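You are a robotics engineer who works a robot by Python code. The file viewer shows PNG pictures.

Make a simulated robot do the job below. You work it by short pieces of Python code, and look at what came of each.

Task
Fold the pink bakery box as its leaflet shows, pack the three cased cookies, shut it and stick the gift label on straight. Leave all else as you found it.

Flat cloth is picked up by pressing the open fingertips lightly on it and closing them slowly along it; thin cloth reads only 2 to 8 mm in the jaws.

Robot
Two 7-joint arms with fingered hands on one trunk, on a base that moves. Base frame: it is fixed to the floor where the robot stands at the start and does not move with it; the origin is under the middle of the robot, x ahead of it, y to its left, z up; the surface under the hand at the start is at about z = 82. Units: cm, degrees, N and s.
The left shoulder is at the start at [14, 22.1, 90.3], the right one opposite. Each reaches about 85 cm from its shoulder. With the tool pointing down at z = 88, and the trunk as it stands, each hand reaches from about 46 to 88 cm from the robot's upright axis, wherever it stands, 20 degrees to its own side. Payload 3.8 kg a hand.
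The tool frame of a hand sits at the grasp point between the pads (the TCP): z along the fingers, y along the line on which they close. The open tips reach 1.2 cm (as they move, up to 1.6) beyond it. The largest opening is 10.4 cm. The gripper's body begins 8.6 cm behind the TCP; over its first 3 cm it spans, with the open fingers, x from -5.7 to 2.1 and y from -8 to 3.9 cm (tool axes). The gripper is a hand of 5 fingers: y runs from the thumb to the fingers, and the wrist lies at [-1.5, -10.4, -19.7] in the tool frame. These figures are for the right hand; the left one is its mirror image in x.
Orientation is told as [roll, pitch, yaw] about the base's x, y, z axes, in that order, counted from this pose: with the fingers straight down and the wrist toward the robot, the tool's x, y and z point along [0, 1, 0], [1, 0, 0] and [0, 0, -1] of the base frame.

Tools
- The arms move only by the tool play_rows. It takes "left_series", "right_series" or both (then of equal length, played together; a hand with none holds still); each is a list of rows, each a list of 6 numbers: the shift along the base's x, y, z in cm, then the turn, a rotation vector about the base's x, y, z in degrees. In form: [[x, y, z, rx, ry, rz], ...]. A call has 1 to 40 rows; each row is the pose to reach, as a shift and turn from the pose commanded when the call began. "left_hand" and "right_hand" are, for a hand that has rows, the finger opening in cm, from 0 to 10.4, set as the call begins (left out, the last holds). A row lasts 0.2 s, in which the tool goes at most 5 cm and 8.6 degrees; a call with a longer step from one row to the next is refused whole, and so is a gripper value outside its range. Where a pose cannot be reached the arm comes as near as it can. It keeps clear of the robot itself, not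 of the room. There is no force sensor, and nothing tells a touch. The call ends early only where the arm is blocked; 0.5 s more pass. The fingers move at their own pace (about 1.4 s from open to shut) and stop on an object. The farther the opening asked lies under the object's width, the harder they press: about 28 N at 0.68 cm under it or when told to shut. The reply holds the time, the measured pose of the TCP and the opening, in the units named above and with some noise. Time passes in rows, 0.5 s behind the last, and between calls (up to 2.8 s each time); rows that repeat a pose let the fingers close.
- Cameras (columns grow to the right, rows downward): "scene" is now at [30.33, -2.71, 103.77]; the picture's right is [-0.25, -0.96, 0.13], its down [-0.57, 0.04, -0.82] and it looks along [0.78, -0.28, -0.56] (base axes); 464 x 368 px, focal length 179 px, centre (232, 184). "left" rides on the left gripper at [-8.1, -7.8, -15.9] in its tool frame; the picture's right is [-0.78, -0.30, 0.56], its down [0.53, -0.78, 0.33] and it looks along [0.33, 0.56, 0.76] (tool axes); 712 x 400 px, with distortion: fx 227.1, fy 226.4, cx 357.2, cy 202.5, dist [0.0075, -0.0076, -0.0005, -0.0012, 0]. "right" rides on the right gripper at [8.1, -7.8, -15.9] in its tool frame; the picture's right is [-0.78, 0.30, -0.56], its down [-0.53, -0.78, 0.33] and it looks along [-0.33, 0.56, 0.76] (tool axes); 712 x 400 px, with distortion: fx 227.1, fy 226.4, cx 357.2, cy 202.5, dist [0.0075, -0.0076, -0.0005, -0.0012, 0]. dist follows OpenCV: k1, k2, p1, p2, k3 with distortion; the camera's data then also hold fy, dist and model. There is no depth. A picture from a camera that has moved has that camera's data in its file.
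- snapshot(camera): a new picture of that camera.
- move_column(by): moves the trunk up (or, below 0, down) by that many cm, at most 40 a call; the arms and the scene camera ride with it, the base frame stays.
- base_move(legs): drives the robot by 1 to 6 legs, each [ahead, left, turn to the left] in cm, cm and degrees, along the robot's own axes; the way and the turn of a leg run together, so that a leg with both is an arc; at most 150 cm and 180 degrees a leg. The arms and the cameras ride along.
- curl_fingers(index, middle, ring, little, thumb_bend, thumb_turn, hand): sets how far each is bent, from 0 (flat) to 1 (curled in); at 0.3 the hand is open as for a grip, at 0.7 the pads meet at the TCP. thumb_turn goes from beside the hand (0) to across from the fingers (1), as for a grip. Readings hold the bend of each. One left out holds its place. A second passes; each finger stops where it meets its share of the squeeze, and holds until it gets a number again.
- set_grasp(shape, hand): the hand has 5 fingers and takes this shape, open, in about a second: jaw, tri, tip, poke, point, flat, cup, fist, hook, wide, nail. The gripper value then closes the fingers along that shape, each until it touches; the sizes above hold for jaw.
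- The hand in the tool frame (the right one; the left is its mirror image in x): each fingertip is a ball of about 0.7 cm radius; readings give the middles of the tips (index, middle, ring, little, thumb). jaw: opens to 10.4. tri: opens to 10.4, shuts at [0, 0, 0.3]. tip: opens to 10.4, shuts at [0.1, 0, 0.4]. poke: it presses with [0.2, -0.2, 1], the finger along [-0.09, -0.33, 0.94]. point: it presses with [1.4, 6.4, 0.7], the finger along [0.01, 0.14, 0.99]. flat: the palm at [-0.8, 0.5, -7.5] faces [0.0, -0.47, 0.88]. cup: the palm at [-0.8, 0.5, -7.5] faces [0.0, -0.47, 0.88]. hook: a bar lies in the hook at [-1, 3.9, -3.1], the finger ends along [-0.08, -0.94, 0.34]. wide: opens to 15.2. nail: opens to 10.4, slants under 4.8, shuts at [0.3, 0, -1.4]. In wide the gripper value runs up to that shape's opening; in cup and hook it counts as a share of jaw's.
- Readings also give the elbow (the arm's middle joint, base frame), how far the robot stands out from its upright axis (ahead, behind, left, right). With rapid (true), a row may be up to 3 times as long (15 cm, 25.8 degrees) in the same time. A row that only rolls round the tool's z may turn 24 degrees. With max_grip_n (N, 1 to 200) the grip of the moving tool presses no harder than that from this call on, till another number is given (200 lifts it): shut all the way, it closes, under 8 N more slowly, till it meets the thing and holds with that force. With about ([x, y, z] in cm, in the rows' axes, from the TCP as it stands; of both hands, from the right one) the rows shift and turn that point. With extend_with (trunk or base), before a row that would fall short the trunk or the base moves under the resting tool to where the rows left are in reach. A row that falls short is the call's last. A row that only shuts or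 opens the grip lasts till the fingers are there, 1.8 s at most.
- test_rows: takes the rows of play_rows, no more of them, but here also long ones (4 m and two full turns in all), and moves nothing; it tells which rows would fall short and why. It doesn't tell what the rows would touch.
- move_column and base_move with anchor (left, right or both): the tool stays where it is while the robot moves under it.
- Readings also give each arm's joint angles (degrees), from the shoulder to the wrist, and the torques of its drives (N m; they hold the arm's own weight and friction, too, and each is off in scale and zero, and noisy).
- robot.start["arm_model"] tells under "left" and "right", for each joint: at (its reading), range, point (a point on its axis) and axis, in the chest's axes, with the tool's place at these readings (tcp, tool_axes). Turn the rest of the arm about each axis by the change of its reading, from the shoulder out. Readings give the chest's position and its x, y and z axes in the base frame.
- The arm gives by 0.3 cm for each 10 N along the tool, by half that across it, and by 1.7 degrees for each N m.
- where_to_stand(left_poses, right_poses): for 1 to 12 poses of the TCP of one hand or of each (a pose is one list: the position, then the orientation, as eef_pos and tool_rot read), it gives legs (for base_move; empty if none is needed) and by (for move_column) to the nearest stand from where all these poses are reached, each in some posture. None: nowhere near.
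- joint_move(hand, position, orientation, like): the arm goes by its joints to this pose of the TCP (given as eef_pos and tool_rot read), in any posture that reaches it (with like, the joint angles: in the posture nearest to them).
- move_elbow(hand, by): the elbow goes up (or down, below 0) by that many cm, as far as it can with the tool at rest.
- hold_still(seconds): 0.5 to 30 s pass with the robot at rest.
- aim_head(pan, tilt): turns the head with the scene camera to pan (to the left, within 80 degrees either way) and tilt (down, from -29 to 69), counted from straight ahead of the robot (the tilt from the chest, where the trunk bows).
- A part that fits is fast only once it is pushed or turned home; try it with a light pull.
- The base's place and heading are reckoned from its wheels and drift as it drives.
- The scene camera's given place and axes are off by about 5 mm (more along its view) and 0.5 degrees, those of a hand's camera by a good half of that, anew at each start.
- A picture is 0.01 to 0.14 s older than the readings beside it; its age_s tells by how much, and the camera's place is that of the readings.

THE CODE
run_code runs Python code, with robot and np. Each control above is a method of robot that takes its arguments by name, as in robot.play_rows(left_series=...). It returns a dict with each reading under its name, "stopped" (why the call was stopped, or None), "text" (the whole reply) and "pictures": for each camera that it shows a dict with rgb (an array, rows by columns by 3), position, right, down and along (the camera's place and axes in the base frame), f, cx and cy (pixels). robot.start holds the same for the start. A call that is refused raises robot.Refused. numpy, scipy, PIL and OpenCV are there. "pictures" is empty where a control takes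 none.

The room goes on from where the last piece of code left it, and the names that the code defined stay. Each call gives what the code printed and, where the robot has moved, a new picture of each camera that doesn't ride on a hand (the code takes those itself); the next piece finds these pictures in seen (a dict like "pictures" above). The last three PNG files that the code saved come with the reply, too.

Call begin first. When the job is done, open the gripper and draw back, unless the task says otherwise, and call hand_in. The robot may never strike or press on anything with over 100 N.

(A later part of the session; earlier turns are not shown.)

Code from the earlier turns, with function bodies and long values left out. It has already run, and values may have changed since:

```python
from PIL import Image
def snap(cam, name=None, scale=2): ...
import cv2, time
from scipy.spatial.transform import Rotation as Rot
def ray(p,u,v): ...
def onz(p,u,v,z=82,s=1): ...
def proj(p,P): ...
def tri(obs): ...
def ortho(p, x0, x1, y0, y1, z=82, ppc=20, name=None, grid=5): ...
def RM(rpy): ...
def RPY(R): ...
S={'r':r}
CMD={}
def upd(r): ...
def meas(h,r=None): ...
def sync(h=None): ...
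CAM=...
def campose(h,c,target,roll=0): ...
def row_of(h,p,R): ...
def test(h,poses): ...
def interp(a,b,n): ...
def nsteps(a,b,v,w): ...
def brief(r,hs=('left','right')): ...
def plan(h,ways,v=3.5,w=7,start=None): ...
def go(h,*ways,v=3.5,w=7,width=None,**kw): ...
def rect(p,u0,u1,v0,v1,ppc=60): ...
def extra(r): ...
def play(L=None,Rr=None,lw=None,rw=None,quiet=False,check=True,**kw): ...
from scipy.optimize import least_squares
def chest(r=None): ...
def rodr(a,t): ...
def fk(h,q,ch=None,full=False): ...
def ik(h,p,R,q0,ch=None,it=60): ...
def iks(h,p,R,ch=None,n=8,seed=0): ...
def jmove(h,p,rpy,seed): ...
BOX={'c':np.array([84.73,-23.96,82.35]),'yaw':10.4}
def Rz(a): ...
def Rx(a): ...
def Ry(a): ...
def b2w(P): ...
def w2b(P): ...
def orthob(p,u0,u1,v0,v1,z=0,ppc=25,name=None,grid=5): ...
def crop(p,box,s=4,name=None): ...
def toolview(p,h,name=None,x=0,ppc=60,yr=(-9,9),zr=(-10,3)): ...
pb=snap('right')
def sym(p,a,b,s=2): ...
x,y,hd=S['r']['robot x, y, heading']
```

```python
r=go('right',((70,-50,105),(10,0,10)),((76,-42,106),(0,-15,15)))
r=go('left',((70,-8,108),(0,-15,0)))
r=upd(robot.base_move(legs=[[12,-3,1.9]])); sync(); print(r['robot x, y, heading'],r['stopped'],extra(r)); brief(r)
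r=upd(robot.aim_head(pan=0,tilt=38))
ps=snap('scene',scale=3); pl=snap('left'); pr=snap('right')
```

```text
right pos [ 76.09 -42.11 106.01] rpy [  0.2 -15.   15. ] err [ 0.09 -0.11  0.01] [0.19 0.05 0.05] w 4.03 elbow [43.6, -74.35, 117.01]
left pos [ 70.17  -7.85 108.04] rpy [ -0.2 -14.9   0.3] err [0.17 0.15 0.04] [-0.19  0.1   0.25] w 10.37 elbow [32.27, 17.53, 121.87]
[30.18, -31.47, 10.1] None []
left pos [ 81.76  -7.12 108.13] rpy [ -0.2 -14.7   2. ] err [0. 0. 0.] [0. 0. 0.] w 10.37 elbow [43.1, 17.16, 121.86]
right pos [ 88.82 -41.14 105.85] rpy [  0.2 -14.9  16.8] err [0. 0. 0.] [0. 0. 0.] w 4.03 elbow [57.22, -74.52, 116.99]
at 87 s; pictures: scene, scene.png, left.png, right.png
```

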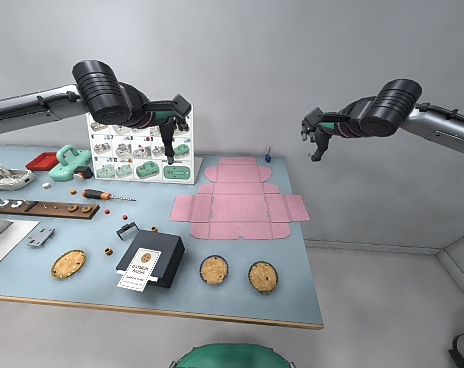

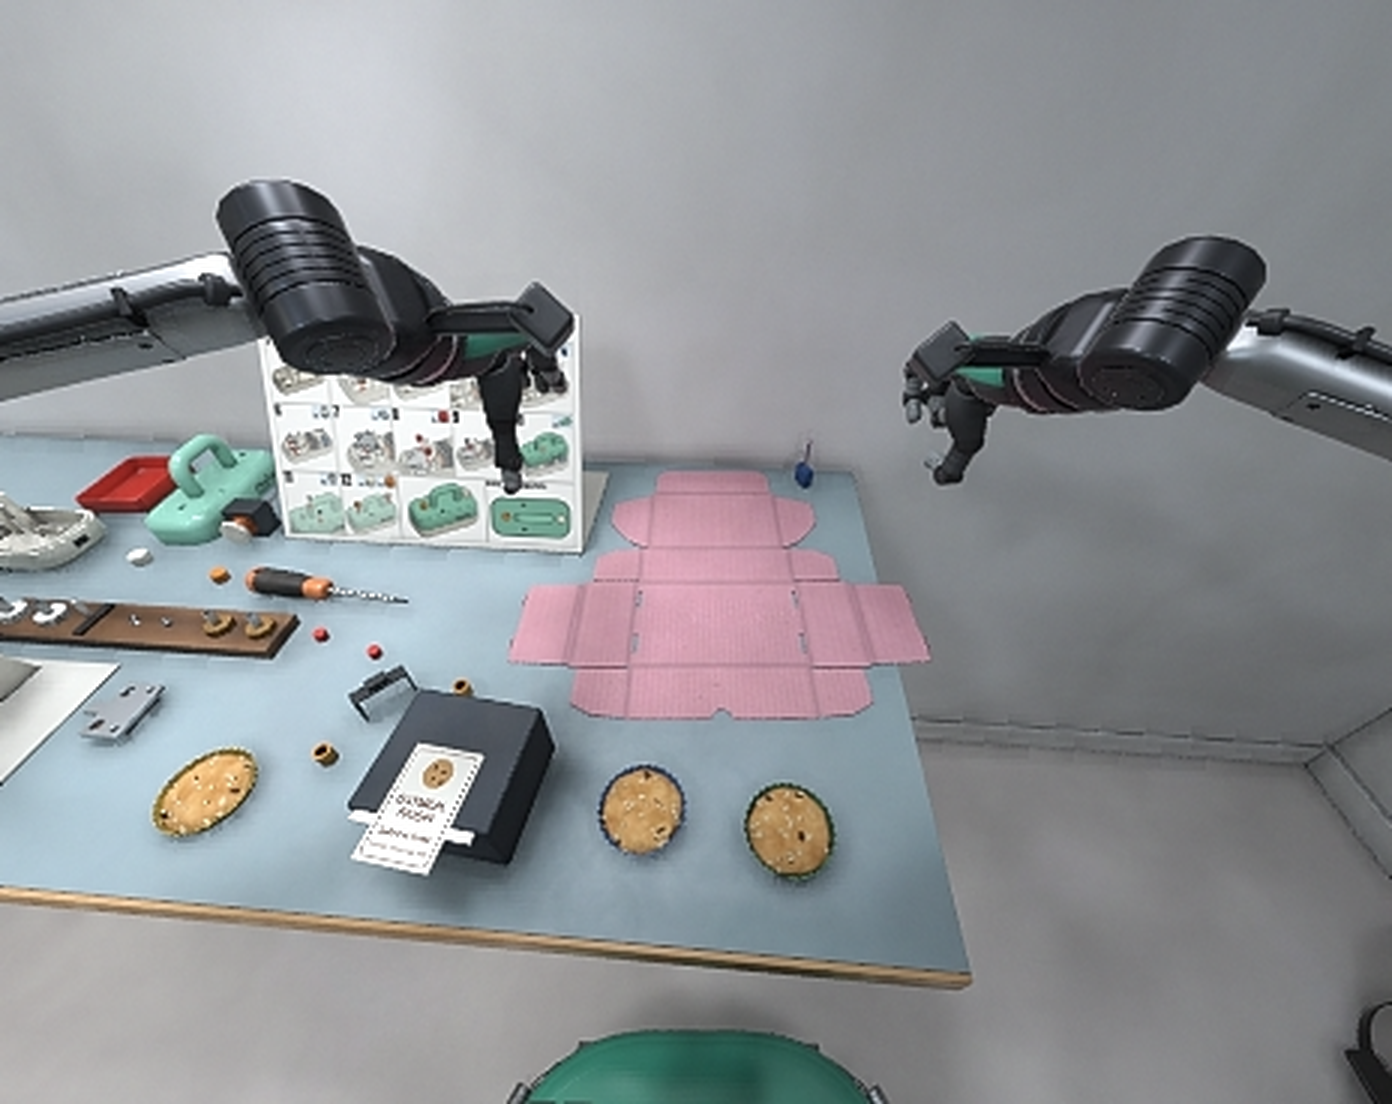

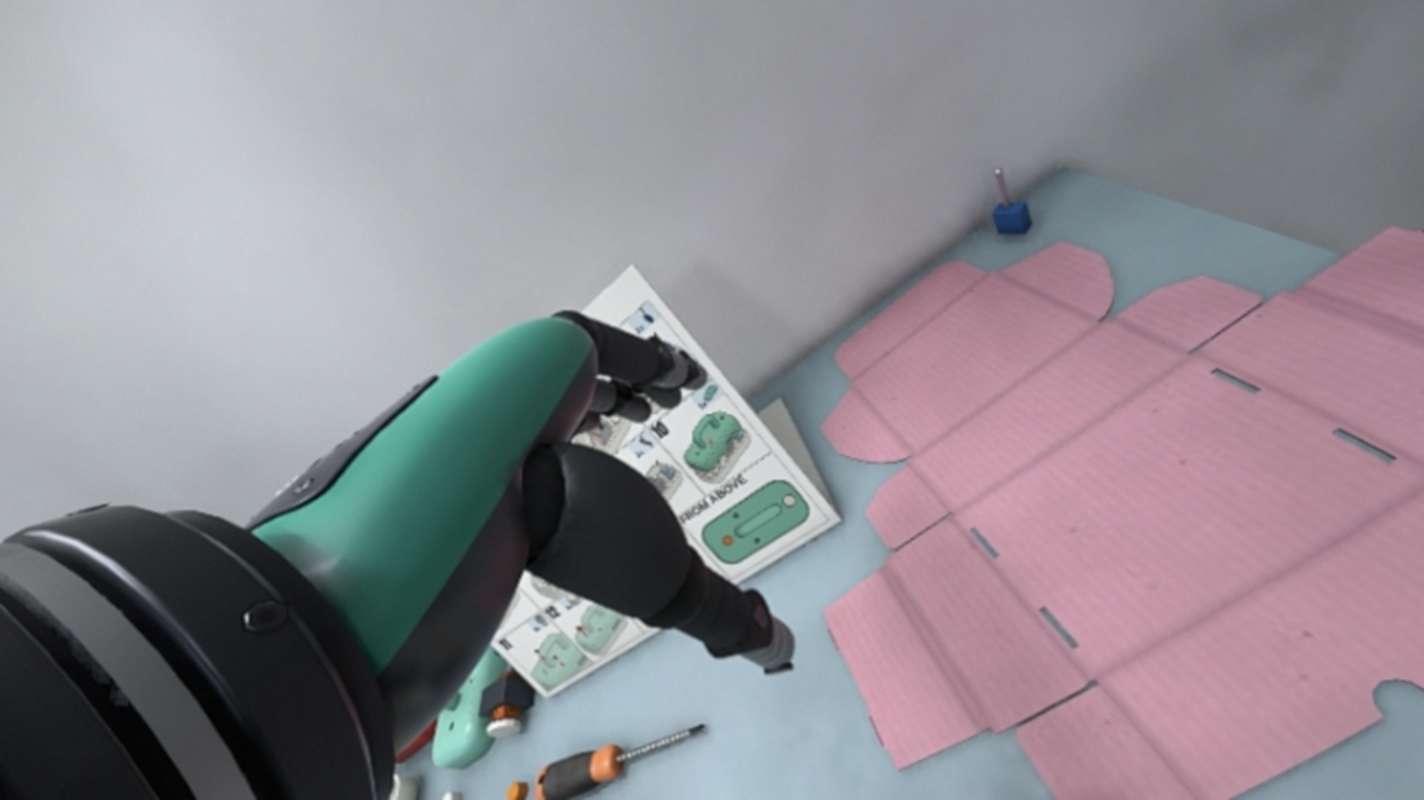

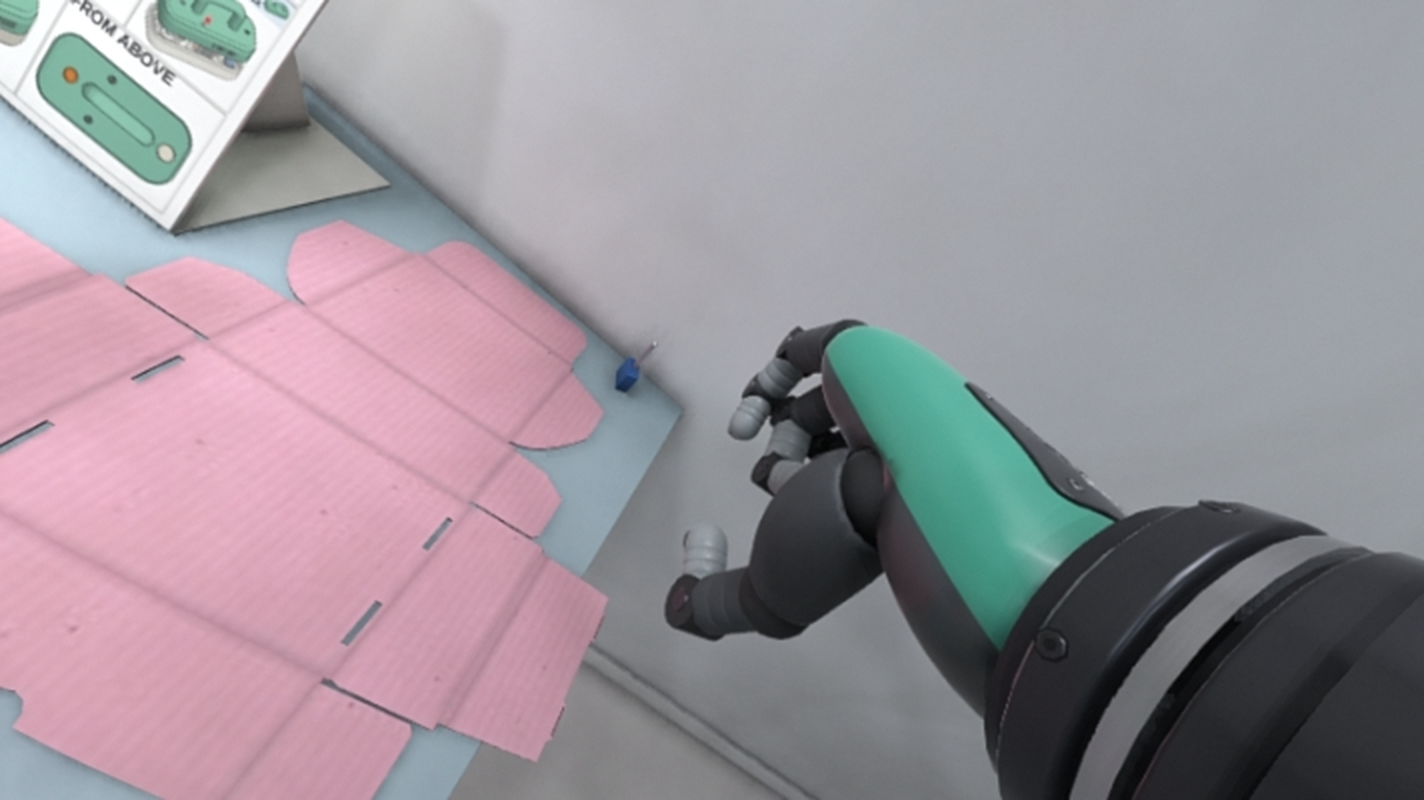

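```python
PAN={}
def addp(n,parent,hp,out,poly): PAN[n]=(parent,np.array([*hp,0.]),np.array([*out,0.]),np.array(poly,float))
addp('base',None,(0,0),(1,0),[(-6.4,-10.3),(6.4,-10.3),(6.4,10.3),(-6.4,10.3)])
addp('F','base',(-6.4,0),(-1,0),[(-6.4,10),(-12.85,10),(-12.85,1.05),(-12.1,.75),(-11.8,0),(-12.1,-.75),(-12.85,-1.05),(-12.85,-10),(-6.4,-10)])
addp('B','base',(6.4,0),(1,0),[(6.4,10),(12.9,10),(12.9,-10),(6.4,-10)])
addp('lid','B',(12.9,0),(1,0),[(12.9,9.15),(25.5,9.15),(25.5,-9.15),(12.9,-9.15)])
addp('tuck','lid',(25.5,0),(1,0),[(25.5,8.8),(29.5,8.8),(30.8,8.25),(31.4,6.8),(31.4,-6.8),(30.8,-8.25),(29.5,-8.8),(25.5,-8.8)])
for s,n in ((1,'L'),(-1,'R')):
    addp('eF'+n,'F',(0,10*s),(0,s),[(-6.7,10*s),(-6.7,15.6*s),(-7.1,15.95*s),(-11.1,15.95*s),(-12.4,13.5*s),(-12.65,10*s)])
    addp('eB'+n,'B',(0,10*s),(0,s),[(6.7,10*s),(6.7,15.6*s),(7.1,15.95*s),(11.1,15.95*s),(12.4,13.5*s),(12.65,10*s)])
    addp('s'+n,'base',(0,10.3*s),(0,s),[(-6.5,10.3*s),(-6.5,16.85*s),(6.5,16.85*s),(6.5,10.3*s)])
    addp('t'+n,'s'+n,(0,16.85*s),(0,s),[(-6.1,16.85*s),(-6.1,17.55*s),(6.1,17.55*s),(6.1,16.85*s)])
    addp('i'+n,'t'+n,(0,17.55*s),(0,s),[(-6.1,17.55*s),(-5.8,23.75*s),(-4.4,23.75*s),(-4.3,24*s),(-2.4,24*s),(-2.3,23.75*s),(2.3,23.75*s),(2.4,24*s),(4.3,24*s),(4.4,23.75*s),(5.8,23.75*s),(6.1,17.55*s)])
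    addp('w'+n,'lid',(0,9.15*s),(0,s),[(13.15,9.3*s),(13.5,10.8*s),(14.8,12.3*s),(16.5,13.6*s),(18.5,14.85*s),(22.8,14.85*s),(24.7,9.15*s)])
SLOTS=[[(a*2.05,s*9.45),(a*4.75,s*9.45),(a*4.75,s*9.95),(a*2.05,s*9.95)] for a in (1,-1) for s in (1,-1)]
ANG={k:0. for k in PAN if k!='base'}
def ptb(n,uv,A=None,off=0):
    A=A or ANG; P=np.atleast_2d(np.array(uv,float)); P=np.c_[P,np.full(len(P),off)]
    while PAN[n][0]:
        par,hp,out,_=PAN[n]; P=(P-hp)@rodr(np.cross(out,[0,0,1.]),np.radians(A[n])).T+hp; n=par
    return P
def overlay(p,name=None,s=2,A=None,box=None,gamma=1,pts=None,draw=True):
    im=np.array(Image.fromarray(p['rgb']).resize((p['rgb'].shape[1]*s,p['rgb'].shape[0]*s),Image.LANCZOS))
    if gamma!=1: im=(255*(im/255.)**gamma).astype(np.uint8)
    def poly(P,col):
        Q=np.vstack([np.linspace(P[i],P[(i+1)%len(P)],6) for i in range(len(P))])
        uv=(proj(p,b2w(Q))+0.5)*s-0.5
        for a,b in zip(uv[:-1],uv[1:]):
            if a[0]>-3000 and b[0]>-3000 and np.abs(np.r_[a,b]).max()<2e4: cv2.line(im,tuple((a*16).astype(int)),tuple((b*16).astype(int)),col,1,cv2.LINE_AA,4)
    if draw:
        for n in PAN: poly(ptb(n,PAN[n][3],A),(0,90,255))
        for sl in SLOTS: poly(ptb('base',sl),(0,160,0))
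    if pts is not None:
        for q in (proj(p,pts)+0.5)*s-0.5: cv2.circle(im,tuple(q.astype(int)),3,(255,255,0),-1)
    if box is not None: im=im[box[1]*s:box[3]*s,box[0]*s:box[2]*s]
    if name: Image.fromarray(im).save(name+'.png')
    return im
def fit(obs,free=(),pose=True,z=False,apply=True):
    # obs: (pic, scale, panel, (u,v), (px,py))
    c0=BOX['c'].copy(); y0=BOX['yaw']; A=dict(ANG)
    def res(x):
        for k,n in enumerate(free): A[n]=x[4+k]
        c=c0+[x[0]*pose,x[1]*pose,x[2]*z]; Rb=Rz(y0+x[3]*pose); e=[]
        for p,s,n,uv,px in obs:
            P=c+Rb@ptb(n,uv,A)[0]; o,d=ray(p,(px[0]+.5)/s-.5,(px[1]+.5)/s-.5); w=(P-o); e+=list(w-d*(w@d))
        return np.r_[e,1e-3*x[:4],1e-4*(x[4:]-[ANG[n] for n in free])]
    o=least_squares(res,np.r_[0,0,0,0,[ANG[n] for n in free]]); x=o.x; e=res(x)[:3*len(obs)].reshape(-1,3)
    print('shift',x[:4],{n:round(x[4+k],1) for k,n in enumerate(free)},'res',np.linalg.norm(e,axis=1))
    if apply:
        BOX['c']=c0+[x[0]*pose,x[1]*pose,x[2]*z]; BOX['yaw']=y0+x[3]*pose
        for k,n in enumerate(free): ANG[n]=x[4+k]
        print(BOX)
oL=[(pl,2,'base',(3.4,9.7),(985,543)),(pl,2,'base',(-3.4,9.7),(1058,627)),(pl,2,'base',(3.4,-9.7),(1235,381)),(pl,2,'base',(-3.4,-9.7),(1364,446)),(pl,2,'iL',(-5.8,23.75),(898,769)),(pl,2,'F',(-12.85,1.05),(1383,717)),(pl,2,'wR',(22.8,-14.85),(1061,241))]
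oR=[(pr,2,'base',(3.4,9.7),(158,368)),(pr,2,'base',(3.4,-9.7),(438,534)),(pr,2,'base',(-3.4,-9.7),(361,623)),(pr,2,'iR',(-5.8,-23.75),(537,760)),(pr,2,'iR',(5.8,-23.75),(607,598)),(pr,2,'F',(-12.85,-1.05),(14,728)),(pr,2,'wL',(22.8,14.85),(339,220))]
oS=[(ps,3,'iL',(-5.8,23.75),(508,660)),(ps,3,'iR',(-5.8,-23.75),(930,660)),(ps,3,'F',(-11.8,0),(723,708)),(ps,3,'wR',(22.8,-14.85),(812,501)),(ps,3,'iR',(5.8,-23.75),(905,585))]
fit(oL,z=True,apply=False); fit(oR,z=True,apply=False); fit(oS,z=True,apply=False); fit(oL+oR,z=True)
a=overlay(pl,'left'); a=overlay(pr,'right'); a=overlay(ps,'scene',s=6,box=(150,130,330,260))
```

```text
shift [-0.61 -0.27  0.63  0.1 ] {} res [0.08 0.05 0.02 0.03 0.04 0.08 0.09]
shift [ 0.02  0.08 -0.    0.39] {} res [0.1  0.05 0.05 0.04 0.09 0.09 0.04]
shift [-0.75 -0.65 -0.36 -0.28] {} res [0.03 0.2  0.11 0.13 0.24]
shift [-0.33 -0.16  0.42  0.43] {} res [0.25 0.15 0.35 0.36 0.09 0.36 0.31 0.3  0.2  0.33 0.44 0.36 0.38 0.1 ]
{'c': array([ 84.4 , -24.12,  82.77]), 'yaw': np.float64(10.82969985634632)}
at 87 s; pictures: left.png, right.png, scene.png
```

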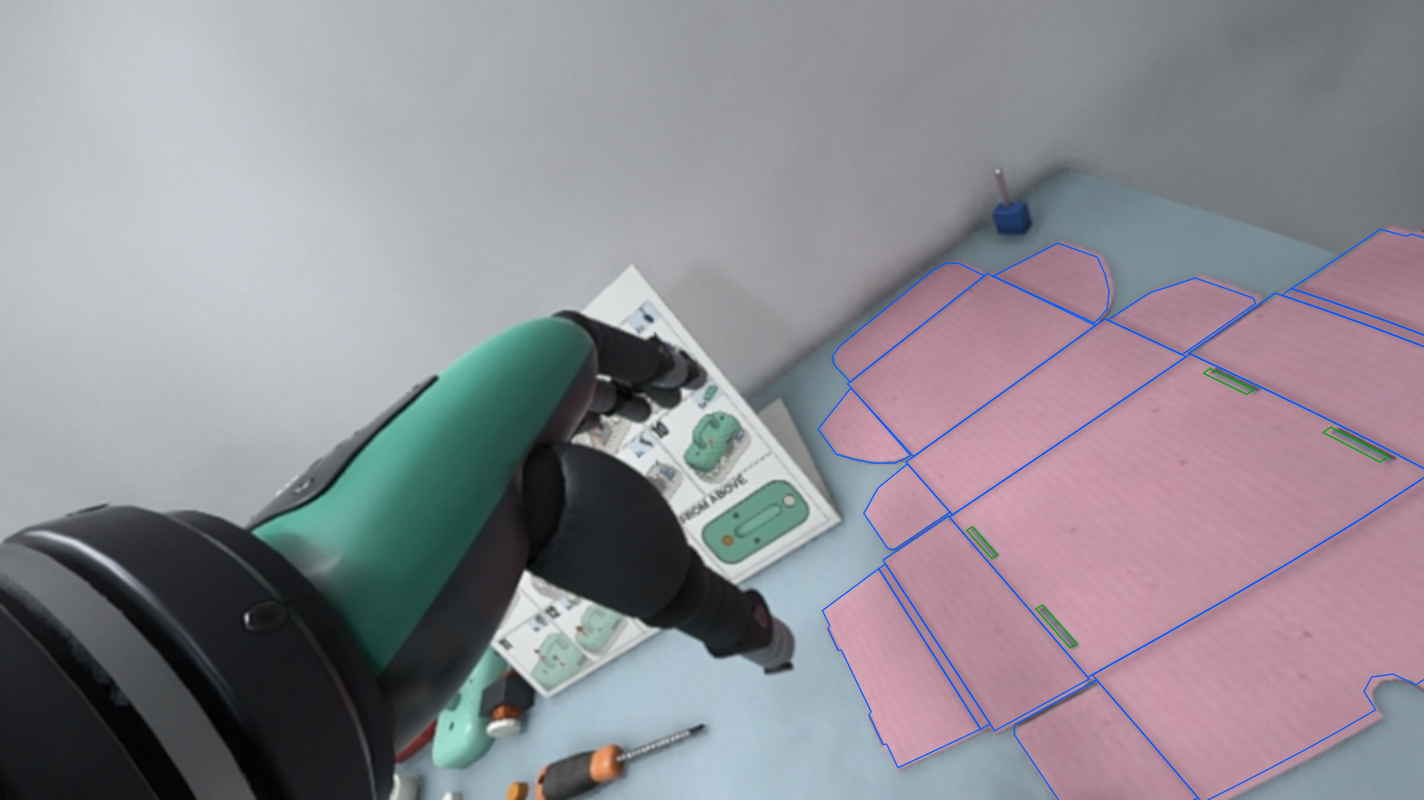

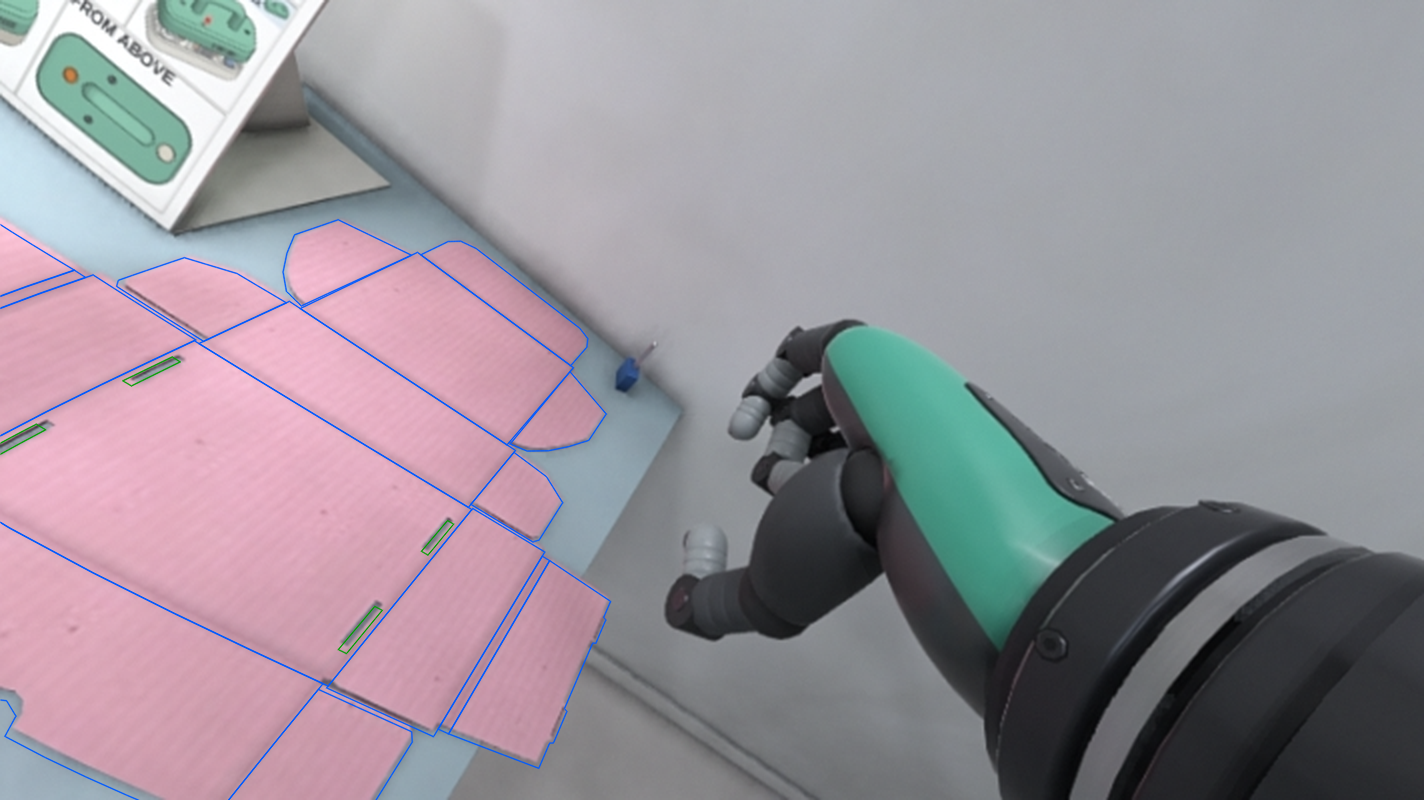

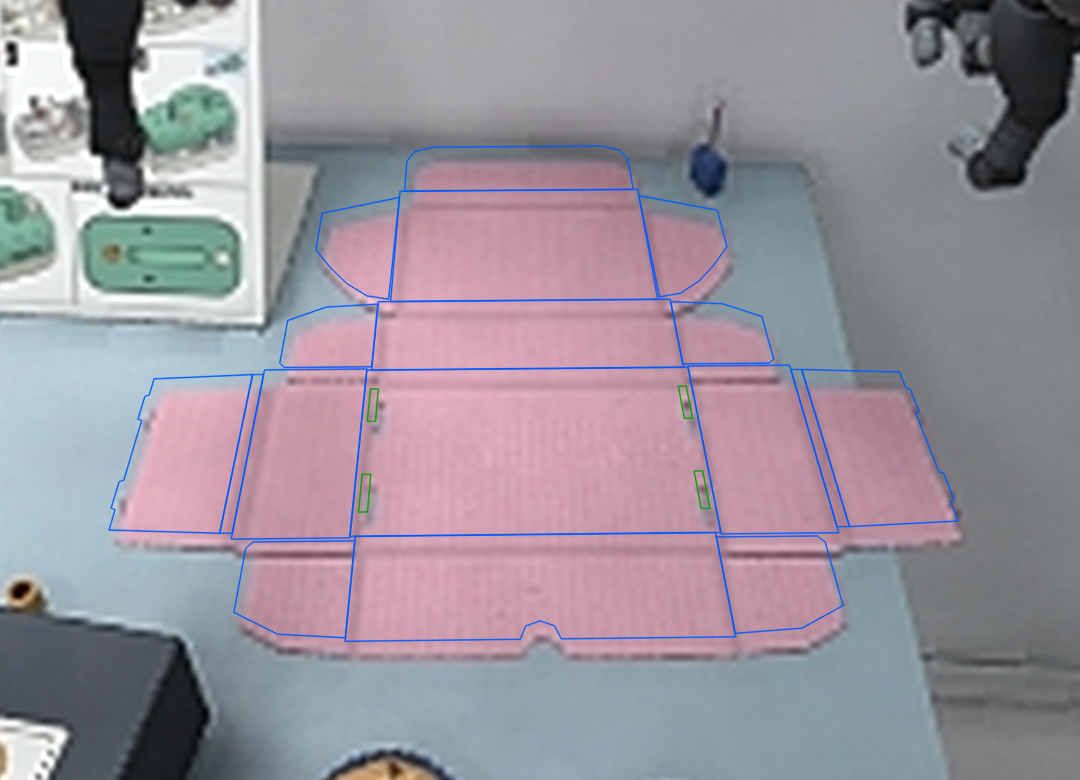

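```python
BOX['c']=np.array([84.6,-23.95,82.35]); BOX['yaw']=10.7
CAL={'left':[pl],'right':[pr],'scene':[ps]}
def raw(c): return robot.snapshot(camera=c)['pictures'][c]
def hold(t=0.5): return upd(robot.hold_still(seconds=t))
r=go('right',((80,-50,108),(0,-15,15)),quiet=True)
for P,rpy in [((78,-12,102),(0,-15,0)),((80,-16,100),(-30,-10,-30)),((82,-14,100),(-10,0,-60)),((76,-16,98),(0,-35,20)),((80,-14,100),(10,10,0))]:
    try:
        r=go('left',(P,rpy),quiet=True); hold(); CAL['left'].append(raw('left')); print(r['left_joint angles'])
    except RuntimeError as e: print(str(e)[:200])
r=go('left',((74,-2,108),(0,-15,0)),quiet=True)
for P,rpy in [((80,-36,102),(0,-15,20)),((82,-32,100),(30,-10,50)),((84,-34,100),(10,0,80)),((78,-32,98),(0,-35,0)),((82,-34,100),(-10,10,20))]:
    try:
        r=go('right',(P,rpy),quiet=True); hold(); CAL['right'].append(raw('right')); print(r['right_joint angles'])
    except RuntimeError as e: print(str(e)[:200])
r=go('right',((80,-50,108),(0,-15,15)),quiet=True); hold(); CAL['scene'].append(raw('scene'))
Image.fromarray(np.vstack([np.hstack([orthob(p,-15,33,-26,26,ppc=6,grid=0) for p in CAL[c][:6]]) for c in ('left','right') if len(CAL[c])==6])).save('cal.png')
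```

```text
[99.0, 56.9, -93.8, 128.1, 41.8, -66.1, 73.0]
[85.8, 53.6, -84.8, 97.3, 117.1, -40.9, -5.0]
[92.9, 39.8, -85.1, 80.1, 115.1, -65.3, -32.3]
[80.2, 38.4, -97.0, 130.7, -0.7, -101.6, 98.5]
[90.9, 34.8, -80.2, 102.0, 60.2, -88.8, 50.9]
[79.1, 62.5, -73.7, 133.0, 39.5, -70.9, 65.4]
[73.5, 57.3, -68.8, 99.6, 111.4, -48.0, -4.1]
[83.0, 45.1, -71.1, 84.7, 107.8, -72.1, -31.4]
[64.3, 42.2, -83.7, 134.1, -9.8, -100.8, 88.3]
[78.4, 38.3, -65.5, 108.1, 53.7, -96.9, 45.8]
at 118 s; pictures: scene, cal.png
```

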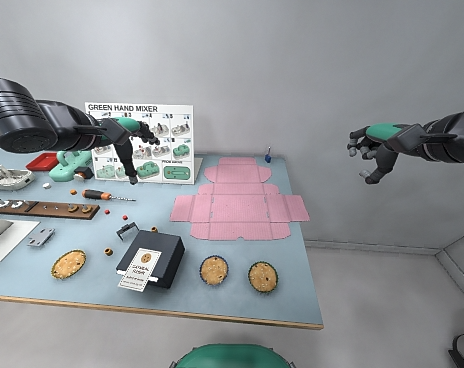

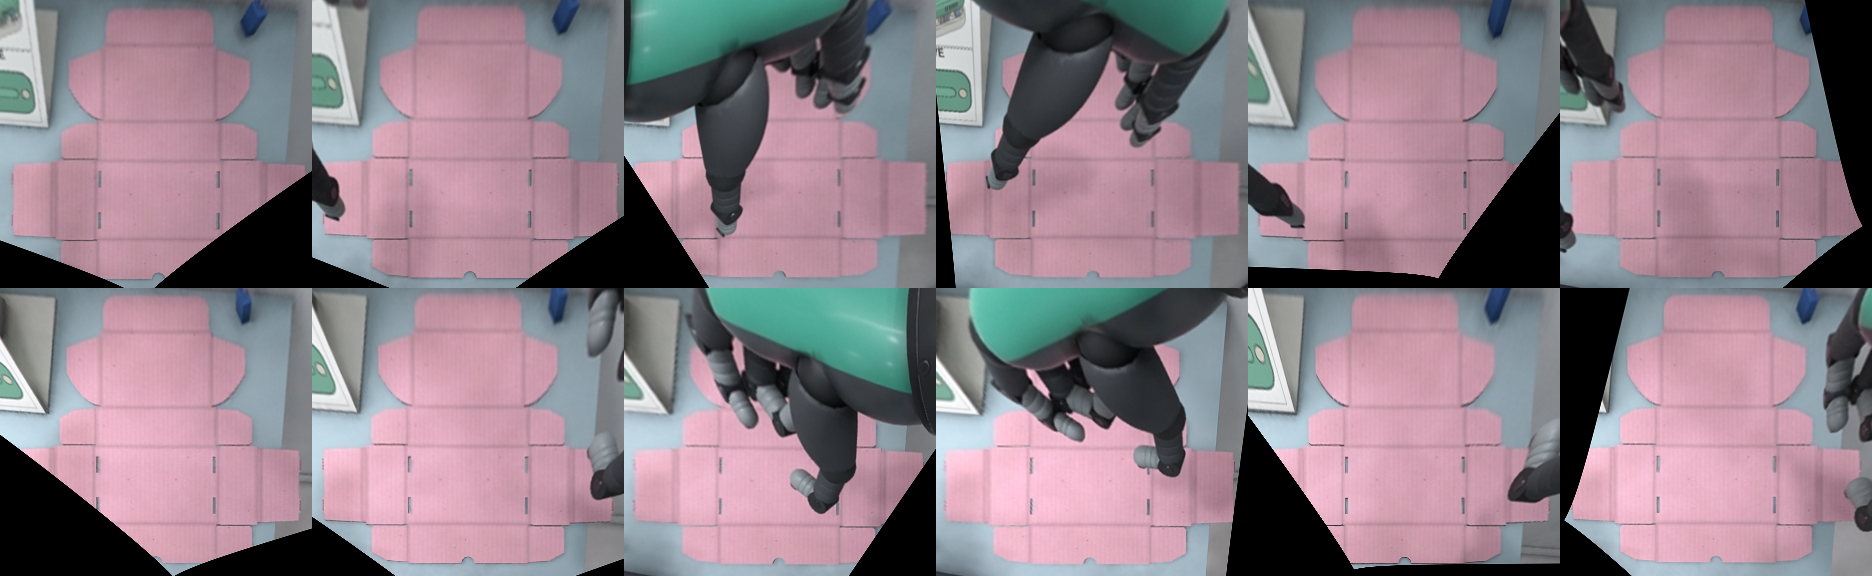

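```python
ppc=20
Tm=np.zeros((52*ppc,56*ppc),np.float32)
def topix(uv): uv=np.atleast_2d(uv); return np.c_[(28-uv[:,1])*ppc,(35-uv[:,0])*ppc]
for n in PAN: cv2.fillPoly(Tm,[(topix(PAN[n][3])*16).astype(np.int32)],1,cv2.LINE_8,4)
for sl in SLOTS: cv2.fillPoly(Tm,[(topix(np.array(sl))*16).astype(np.int32)],0,cv2.LINE_8,4)
Tm=cv2.GaussianBlur(Tm,(0,0),3)
feats=[(-11.8,0)]
for s in (1,-1): feats+=[(3.4,9.7*s),(-3.4,9.7*s),(-5.8,23.75*s),(5.8,23.75*s),(22.8,14.85*s),(-11.1,15.95*s),(11.1,15.95*s),(30.8,8.25*s),(25,9*s)]
def match(p,sr=24):
    im=orthob(p,-17,35,-28,28,ppc=ppc,grid=0).astype(np.float32)
    pk=im[...,0]-im[...,1]; out=[]
    for f in feats:
        c=topix(np.array(f))[0].round().astype(int); w=40
        if min(c)-w-sr<0: sr_=min(c)-w
        else: sr_=sr
        win=pk[c[1]-w-sr_:c[1]+w+sr_,c[0]-w-sr_:c[0]+w+sr_]; lum=im[c[1]-w:c[1]+w,c[0]-w:c[0]+w].sum(2)
        if (lum<200).mean()>0.03: continue
        m=cv2.matchTemplate(win,Tm[c[1]-w:c[1]+w,c[0]-w:c[0]+w],cv2.TM_CCOEFF_NORMED)
        _,mx,_,loc=cv2.minMaxLoc(m)
        if mx<0.8: continue
        q=np.array(f)-np.array([loc[1]-sr_,loc[0]-sr_])/ppc
        out.append((f,proj(p,b2w([*q,0]))[0]))
    return out
OBS=[(c,p,match(p)) for c in CAL for p in CAL[c]]
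print([len(o[2]) for o in OBS])
def corr(p,x):
    Rc=np.stack([p['right'],p['down'],p['along']],1); q=dict(p)
    q['position']=p['position']+Rc@x[:3]; R2=Rc@Rot.from_rotvec(np.radians(x[3:6])).as_matrix()
    q['right'],q['down'],q['along']=R2.T; return q
ci={'left':0,'right':1,'scene':2}
def resid(x,show=False):
    c=BOX['c']+x[18:21]; Rb=Rz(BOX['yaw']+x[21]); e=[]
    for k,(cam,p,ob) in enumerate(OBS):
        if not ob: continue
        q=corr(p,x[6*ci[cam]:6*ci[cam]+6]); P=c+np.array([[f[0]*(1+x[22]),f[1]*(1+x[22]),0] for f,_ in ob])@Rb.T
        d=(proj(q,P)-np.array([o[1] for o in ob])); e+=list(d.ravel()/1.0)
        if show: print(cam,np.sqrt((d**2).mean()).round(2),d.mean(0))
    return np.r_[e,x[:18]/np.array([.3,.3,.4,.3,.3,.3]*2+[.5,.5,.7,.5,.5,.5])]
o=least_squares(resid,np.zeros(23),loss='soft_l1'); print(o.x[:6],o.x[6:12],o.x[12:18],o.x[18:22],o.x[22]*100); resid(o.x,True); xc=o.x
```

```text
[15, 16, 8, 11, 12, 15, 12, 16, 7, 11, 13, 15, 19, 19]
[ 0.43  0.09  0.67 -0.13 -0.19  0.23] [-0.23  0.08 -0.09 -0.32  0.09 -0.15] [-0.24 -0.6   0.14  0.04 -0.15  0.01] [-0.1  -0.03 -0.15 -0.23] 0.11890451610118566
left 0.45 [-0.35  0.15]
left 0.62 [0.16 0.78]
left 0.33 [ 0.26 -0.19]
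left 0.46 [-0.05 -0.51]
left 0.5 [ 0.15 -0.46]
left 0.38 [-0.04 -0.04]
right 0.34 [0.15 0.05]
right 0.4 [ 0.   -0.01]
right 0.75 [ 0.98 -0.23]
right 0.88 [0.17 0.78]
right 0.38 [ 0.14 -0.12]
right 0.63 [-0.76  0.02]
scene 0.28 [0.01 0.  ]
scene 0.31 [0.01 0.  ]
at 118 s; pictures: none, as the robot has not moved
```

```python
BOX['c']=BOX['c']+xc[18:21]; BOX['yaw']+=xc[21]; print(BOX)
def raw(c): return corr(robot.snapshot(camera=c)['pictures'][c],xc[6*ci[c]:6*ci[c]+6])
def snap(cam,name=None,scale=2):
    p=raw(cam); im=Image.fromarray(p['rgb']); im.resize((im.width*scale,im.height*scale),Image.LANCZOS).save((name or cam)+'.png'); return p
tp=np.array((84,-33,98.)); tR=RM((45,0,10))
r=go('right',(tp,tR))
Rl=RM((-45,0,-15)); c=tp+19*tR[:,0]-5*tR[:,2]-3*tR[:,1]
pl_=c-Rl@CAM['left'][0]; print(pl_)
r=go('left',(pl_,Rl))
ims=[]
def tv(): hold(); print(S['r']['right_shape'],S['r']['right_fingertips'],S['r']['right_bend']); ims.append(toolview(raw('left'),'right',ppc=28,yr=(-10,12),zr=(-17,3)))
tv()
for sh,w in (('jaw',10.4),('jaw',0),('poke',None),('point',None),('flat',None)):
    upd(robot.set_grasp(shape=sh,hand='right'))
    if w==0: play(Rr=[CMD['right']]*8,rw=0,quiet=True)
    tv()
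Image.fromarray(np.vstack([np.hstack(ims[:3]),np.hstack(ims[3:])])).save('shapes.png')
p=snap('left')
```

```text
{'c': array([ 84.5 , -23.98,  82.2 ]), 'yaw': np.float64(10.472019014082235)}
right pos [ 83.9  -33.04  98.25] rpy [44.9 -0.1  9.9] err [-0.1  -0.04  0.25] [-0.08 -0.12 -0.1 ] w 4.03 elbow [55.24, -74.69, 109.96]
[ 85.43 -31.12  98.  ]
left pos [ 85.12 -31.24  98.24] rpy [-44.9  -0.2 -15. ] err [-0.31 -0.12  0.24] [ 0.04 -0.22  0.  ] w 10.37 elbow [53.27, 6.17, 109.0]
nail [[0.12, 2.72, -1.48], [-0.8, -0.4, -4.74], [-2.47, -0.75, -5.49], [-3.62, -0.84, -6.14], [0.26, -2.71, -1.45]] [0.65, 0.93, 0.95, 0.96, 0.43, 1.0]
jaw [[0.58, 5.68, 0.34], [-1.09, 5.92, 0.41], [-2.65, 6.03, 0.1], [-4.26, 5.63, -1.95], [-0.06, -5.85, 0.1]] [0.31, 0.3, 0.3, 0.32, 0.3, 0.97]
jaw [[0.62, 3.46, 0.87], [-0.99, -0.63, -0.08], [-2.83, 2.4, 0.0], [-4.28, 2.63, -1.2], [0.33, 2.08, -1.02]] [0.44, 0.74, 0.57, 0.57, 0.78, 1.0]
poke [[0.37, -0.16, 0.15], [-0.89, -0.42, -4.71], [-2.57, -0.71, -5.52], [-3.7, -0.92, -6.12], [0.61, -0.35, -4.08]] [0.71, 0.93, 0.95, 0.96, 1.0, 1.0]
point [[1.4, 5.83, 0.08], [-0.94, -0.68, -5.77], [-2.48, -1.06, -6.22], [-3.61, -0.99, -6.7], [1.79, 3.05, -2.71]] [0.33, 1.0, 1.0, 1.0, 0.99, 0.87]
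flat [[1.44, 8.88, -1.71], [-1.45, 10.05, -1.23], [-3.18, 9.74, -2.34], [-5.52, 7.55, -3.62], [4.03, 5.71, -4.68]] [0.07, 0.04, 0.01, 0.0, 0.32, 0.02]
at 139 s; pictures: scene, shapes.png, left.png
```

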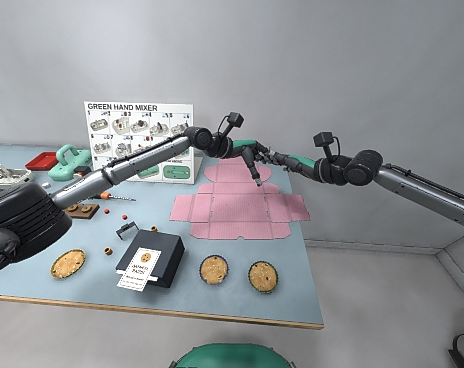

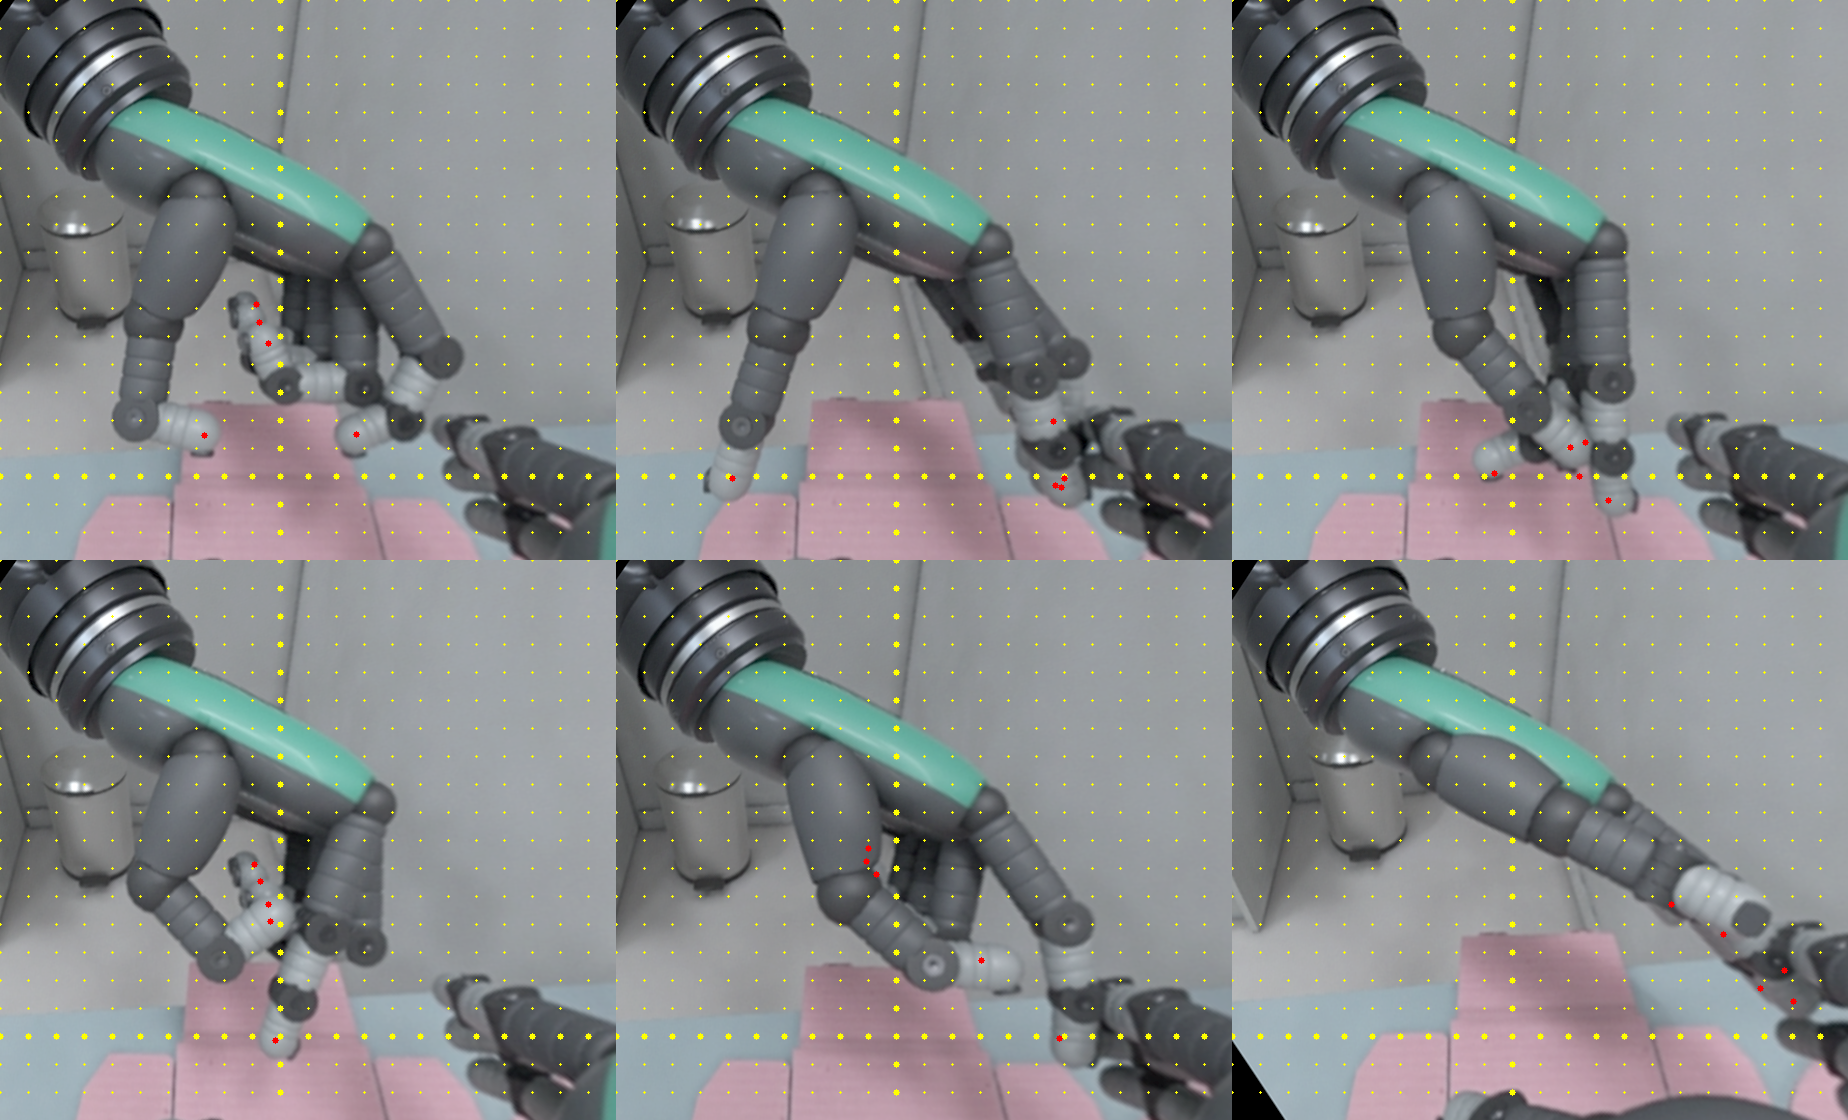

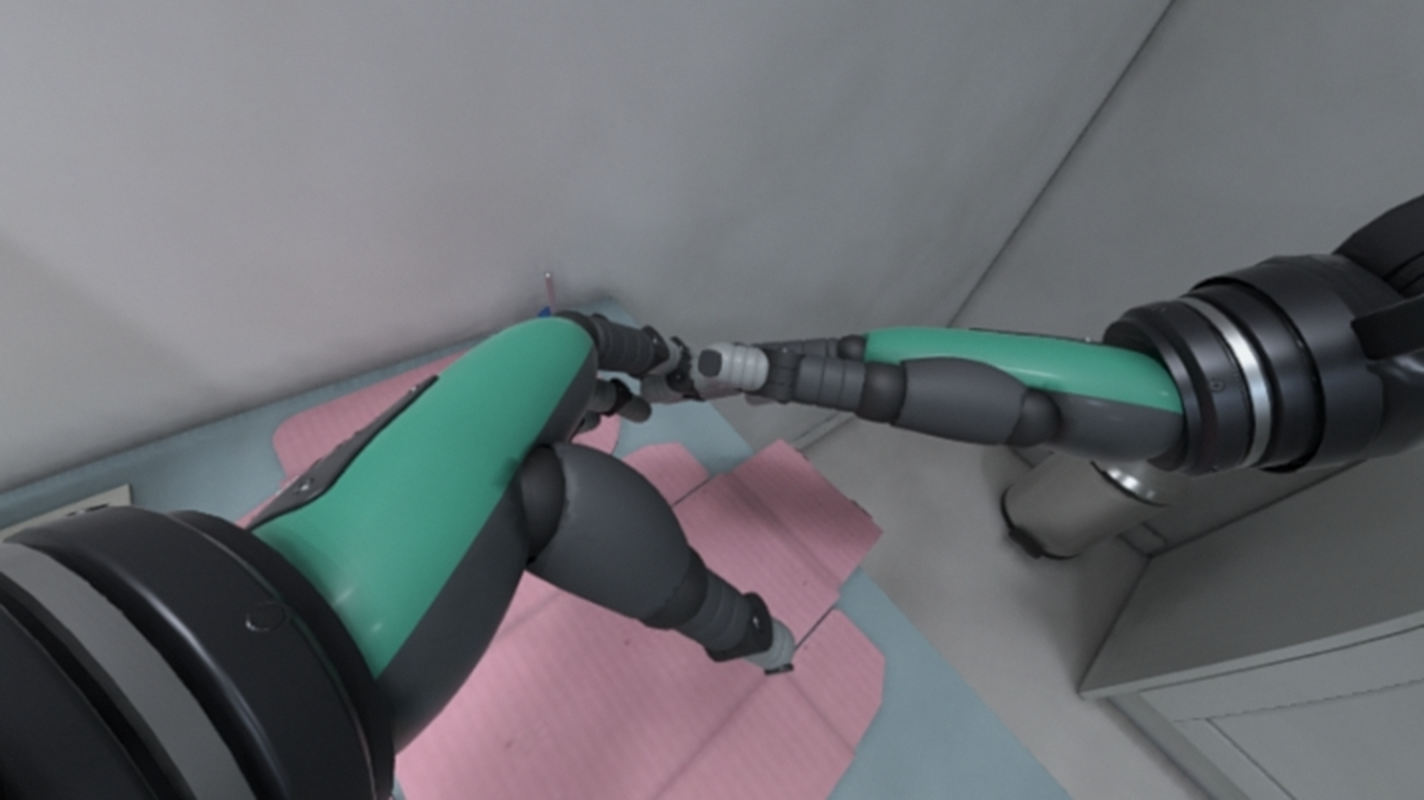

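```python
r=go('left',(CMD['left'][0]+[-2,10,6],None),((80,-10,104),(-10,-5,-30)))
r=upd(robot.set_grasp(shape='nail',hand='right')); r=upd(robot.set_grasp(shape='tip',hand='left'))
r=go('right',((76,-36,98),(0,0,10.5)),width=4.5)
r=play(L=[CMD['left']]*5,lw=6); print(r['left_fingertips'],r['right_fingertips'])
MCP=np.array([[0.9,3.3,-8.4],[-1.1,3.3,-8.5],[-3,2.9,-8.7],[-4.6,2.1,-9.2]])
def finger(i,tip,nail=False):
    m=MCP[i]; L=np.array([4.8,2.7,1.8])*[1,1.06,1.0,0.85][i]; d=np.array(tip)-m; k=0.9 if nail else 0.6
    th=np.radians(np.arange(0,125,1.)); e=L[0]+L[1]*np.exp(1j*th)+L[2]*np.exp(1j*th*(1+k))
    t=complex(d[1],d[2]); j=np.argmin(np.abs(np.abs(e)-abs(t))); rot=t/e[j]
    a=L[0]*rot; b=a+L[1]*np.exp(1j*th[j])*rot
    return [m,m+[d[0]*.5,a.real,a.imag],m+[d[0]*.8,b.real,b.imag],np.array(tip)]
def hand_spheres(h,tips,shape):
    tips=np.array(tips,float).copy()
    if h=='left': tips[:,0]*=-1
    out=[]
    def cap(a,b,r0,r1,tag):
        a=np.array(a,float); b=np.array(b,float); n=max(2,int(np.linalg.norm(b-a)/min(r0,r1)*1.5)+1)
        for s in np.linspace(0,1,n): out.append((*(a+(b-a)*s),r0+(r1-r0)*s,tag))
    for i in range(4):
        J=finger(i,tips[i],shape=='nail'); cap(J[0],J[1],.95,.85,i); cap(J[1],J[2],.85,.8,i); cap(J[2],J[3],.75,.7,i)
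    t=tips[4]; b=np.array([0.8,-2.7,-10.4])
    if shape=='nail' and t[2]<-1: ip=t+[0,-2.4,-0.6]; mc=np.array([.5,-4.5+0.5*(t[1]+2.7),-5.4])
    elif shape in('poke','fist'): ip=np.array([.6,-2.1,-2.8]); mc=np.array([.6,-4.6,-5.5])
    elif shape=='point': ip=np.array([1.5,1.0,-2.6]); mc=np.array([1,-1.8,-5.0])
    else:
        d=t-b; n=np.array([0,-d[2],d[1]]); n/=np.linalg.norm(n); bow=np.sqrt(max(0.0,11.1**2-d@d))*0.33
        mc=b+d*0.48+n*bow; ip=b+d*0.8+n*bow*0.7
    cap(b,(b+mc)/2,1.4,1.7,4); cap((b+mc)/2,mc,1.7,1.1,4); cap(mc,ip,1.0,.85,4); cap(ip,t,.8,.72,4)
    for x in (0.3,-1.8,-4): cap((x,2,-8.8),(x*.6-.7,-4.5,-12),1.6,1.9,5)
    cap((-1.5,-6.8,-14),(-1.5,-10.4,-19.7),3.3,4.3,6)
    cap((8.1,-7.8,-15.9),(8.6,-8.6,-17),2.2,2.2,7); cap((8.6,-8.6,-17),(0,-9,-16),1,1,7)
    out=np.array(out)
    if h=='left': out[:,0]*=-1
    return out
TAG=['index','middle','ring','little','thumb','palm','wrist','cam']
def HS(h): return hand_spheres(h,S['r'][h+'_fingertips'],S['r'][h+'_shape'])
def place(sp,pose): return np.c_[pose[0]+sp[:,:3]@pose[1].T,sp[:,3:]]
def hh(pl_,pr_,sl=None,sr=None):
    a=place(HS('left') if sl is None else sl,pl_); b=place(HS('right') if sr is None else sr,pr_)
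    D=np.linalg.norm(a[:,None,:3]-b[None,:,:3],axis=2)-a[:,None,3]-b[None,:,3]; i,j=np.unravel_index(D.argmin(),D.shape)
    return round(D[i,j],1),TAG[int(a[i,4])],TAG[int(b[j,4])]
def paneldist(W,n,A=None):
    poly=PAN[n][3]; o=ptb(n,[(0,0),(1,0),(0,1)],A); E=np.stack([o[1]-o[0],o[2]-o[0]]); nz=np.cross(E[0],E[1])
    Q=w2b(W[:,:3])-o[0]; uv=Q@E.T; hgt=Q@nz; c=poly.astype(np.float32).reshape(-1,1,2)
    lat=np.array([max(0,-cv2.pointPolygonTest(c,(float(a),float(b)),True)) for a,b in uv])
    return np.hypot(lat,hgt)-W[:,3],uv,hgt
def hb(h,pose,A=None,sp=None,lim=0.8):
    W=place(HS(h) if sp is None else sp,pose); out={}
    for n in PAN:
        d,uv,hg=paneldist(W,n,A); i=d.argmin()
        if d[i]<lim: out[n]=(round(float(d[i]),1),TAG[int(W[i,4])],'in' if hg[i]>0 else 'out')
    return out
def BP(uvz,rpy=(0,0,0),tip=(0,0,0)):
    # pose that puts the tool point tip at box point uvz; rpy counted in the box's axes
    R=Rz(BOX['yaw'])@(RM(rpy) if np.ndim(rpy)==1 else rpy); return b2w(uvz)-R@np.array(tip,float),R
def tips(h): p,R=meas(h); return w2b(p+np.array(S['r'][h+'_fingertips'])@R.T)
Lh=BP((0,4.5,0.7),(0,0,-80),(0,0,0.3))
for u,z in ((-11,-0.85),(-4,5)): print(hh(Lh,BP((u,-6,z))))
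print(hb('left',Lh,dict(ANG,F=120)))
print(test('left',plan('left',[(Lh[0]+[0,0,8],Lh[1]),Lh])))
```

```text
left pos [ 79.85 -10.17 103.89] rpy [ -9.8  -5.3 -30.2] err [-0.15 -0.17 -0.11] [ 0.02 -0.36 -0.18] w 9.69 elbow [43.76, 16.51, 115.0]
right pos [ 75.82 -35.9   98.19] rpy [-0.1 -0.3 10.4] err [-0.18  0.1   0.19] [-0.04 -0.31 -0.1 ] w 4.34 elbow [59.54, -71.2, 111.67]
left pos [ 79.84 -10.1  103.84] rpy [ -9.9  -5.2 -30.2] err [-0.16 -0.1  -0.16] [-0.01 -0.22 -0.19] w 6.06 elbow [44.04, 16.29, 115.31]
[[0.02, 3.72, 0.41], [0.89, -0.41, -4.65], [2.46, -0.74, -5.54], [3.58, -0.85, -6.18], [0.04, -3.78, 0.35]] [[0.11, 2.89, -1.37], [-0.9, -0.37, -4.66], [-2.51, -0.76, -5.45], [-3.54, -0.79, -6.2], [0.11, -3.04, -1.45]]
(np.float64(6.0), 'index', 'index')
(np.float64(4.0), 'index', 'index')
{'base': (-0.1, 'index', 'in')}
every row is in reach
left fingertips at the last pose, as now bent (base frame): [[84.9, -23.1, 82.8], [84.3, -18.9, 87.9], [85.7, -18.1, 88.7], [86.7, -17.5, 89.4], [82.3, -16.1, 82.9]]
at 148 s; pictures: scene
```

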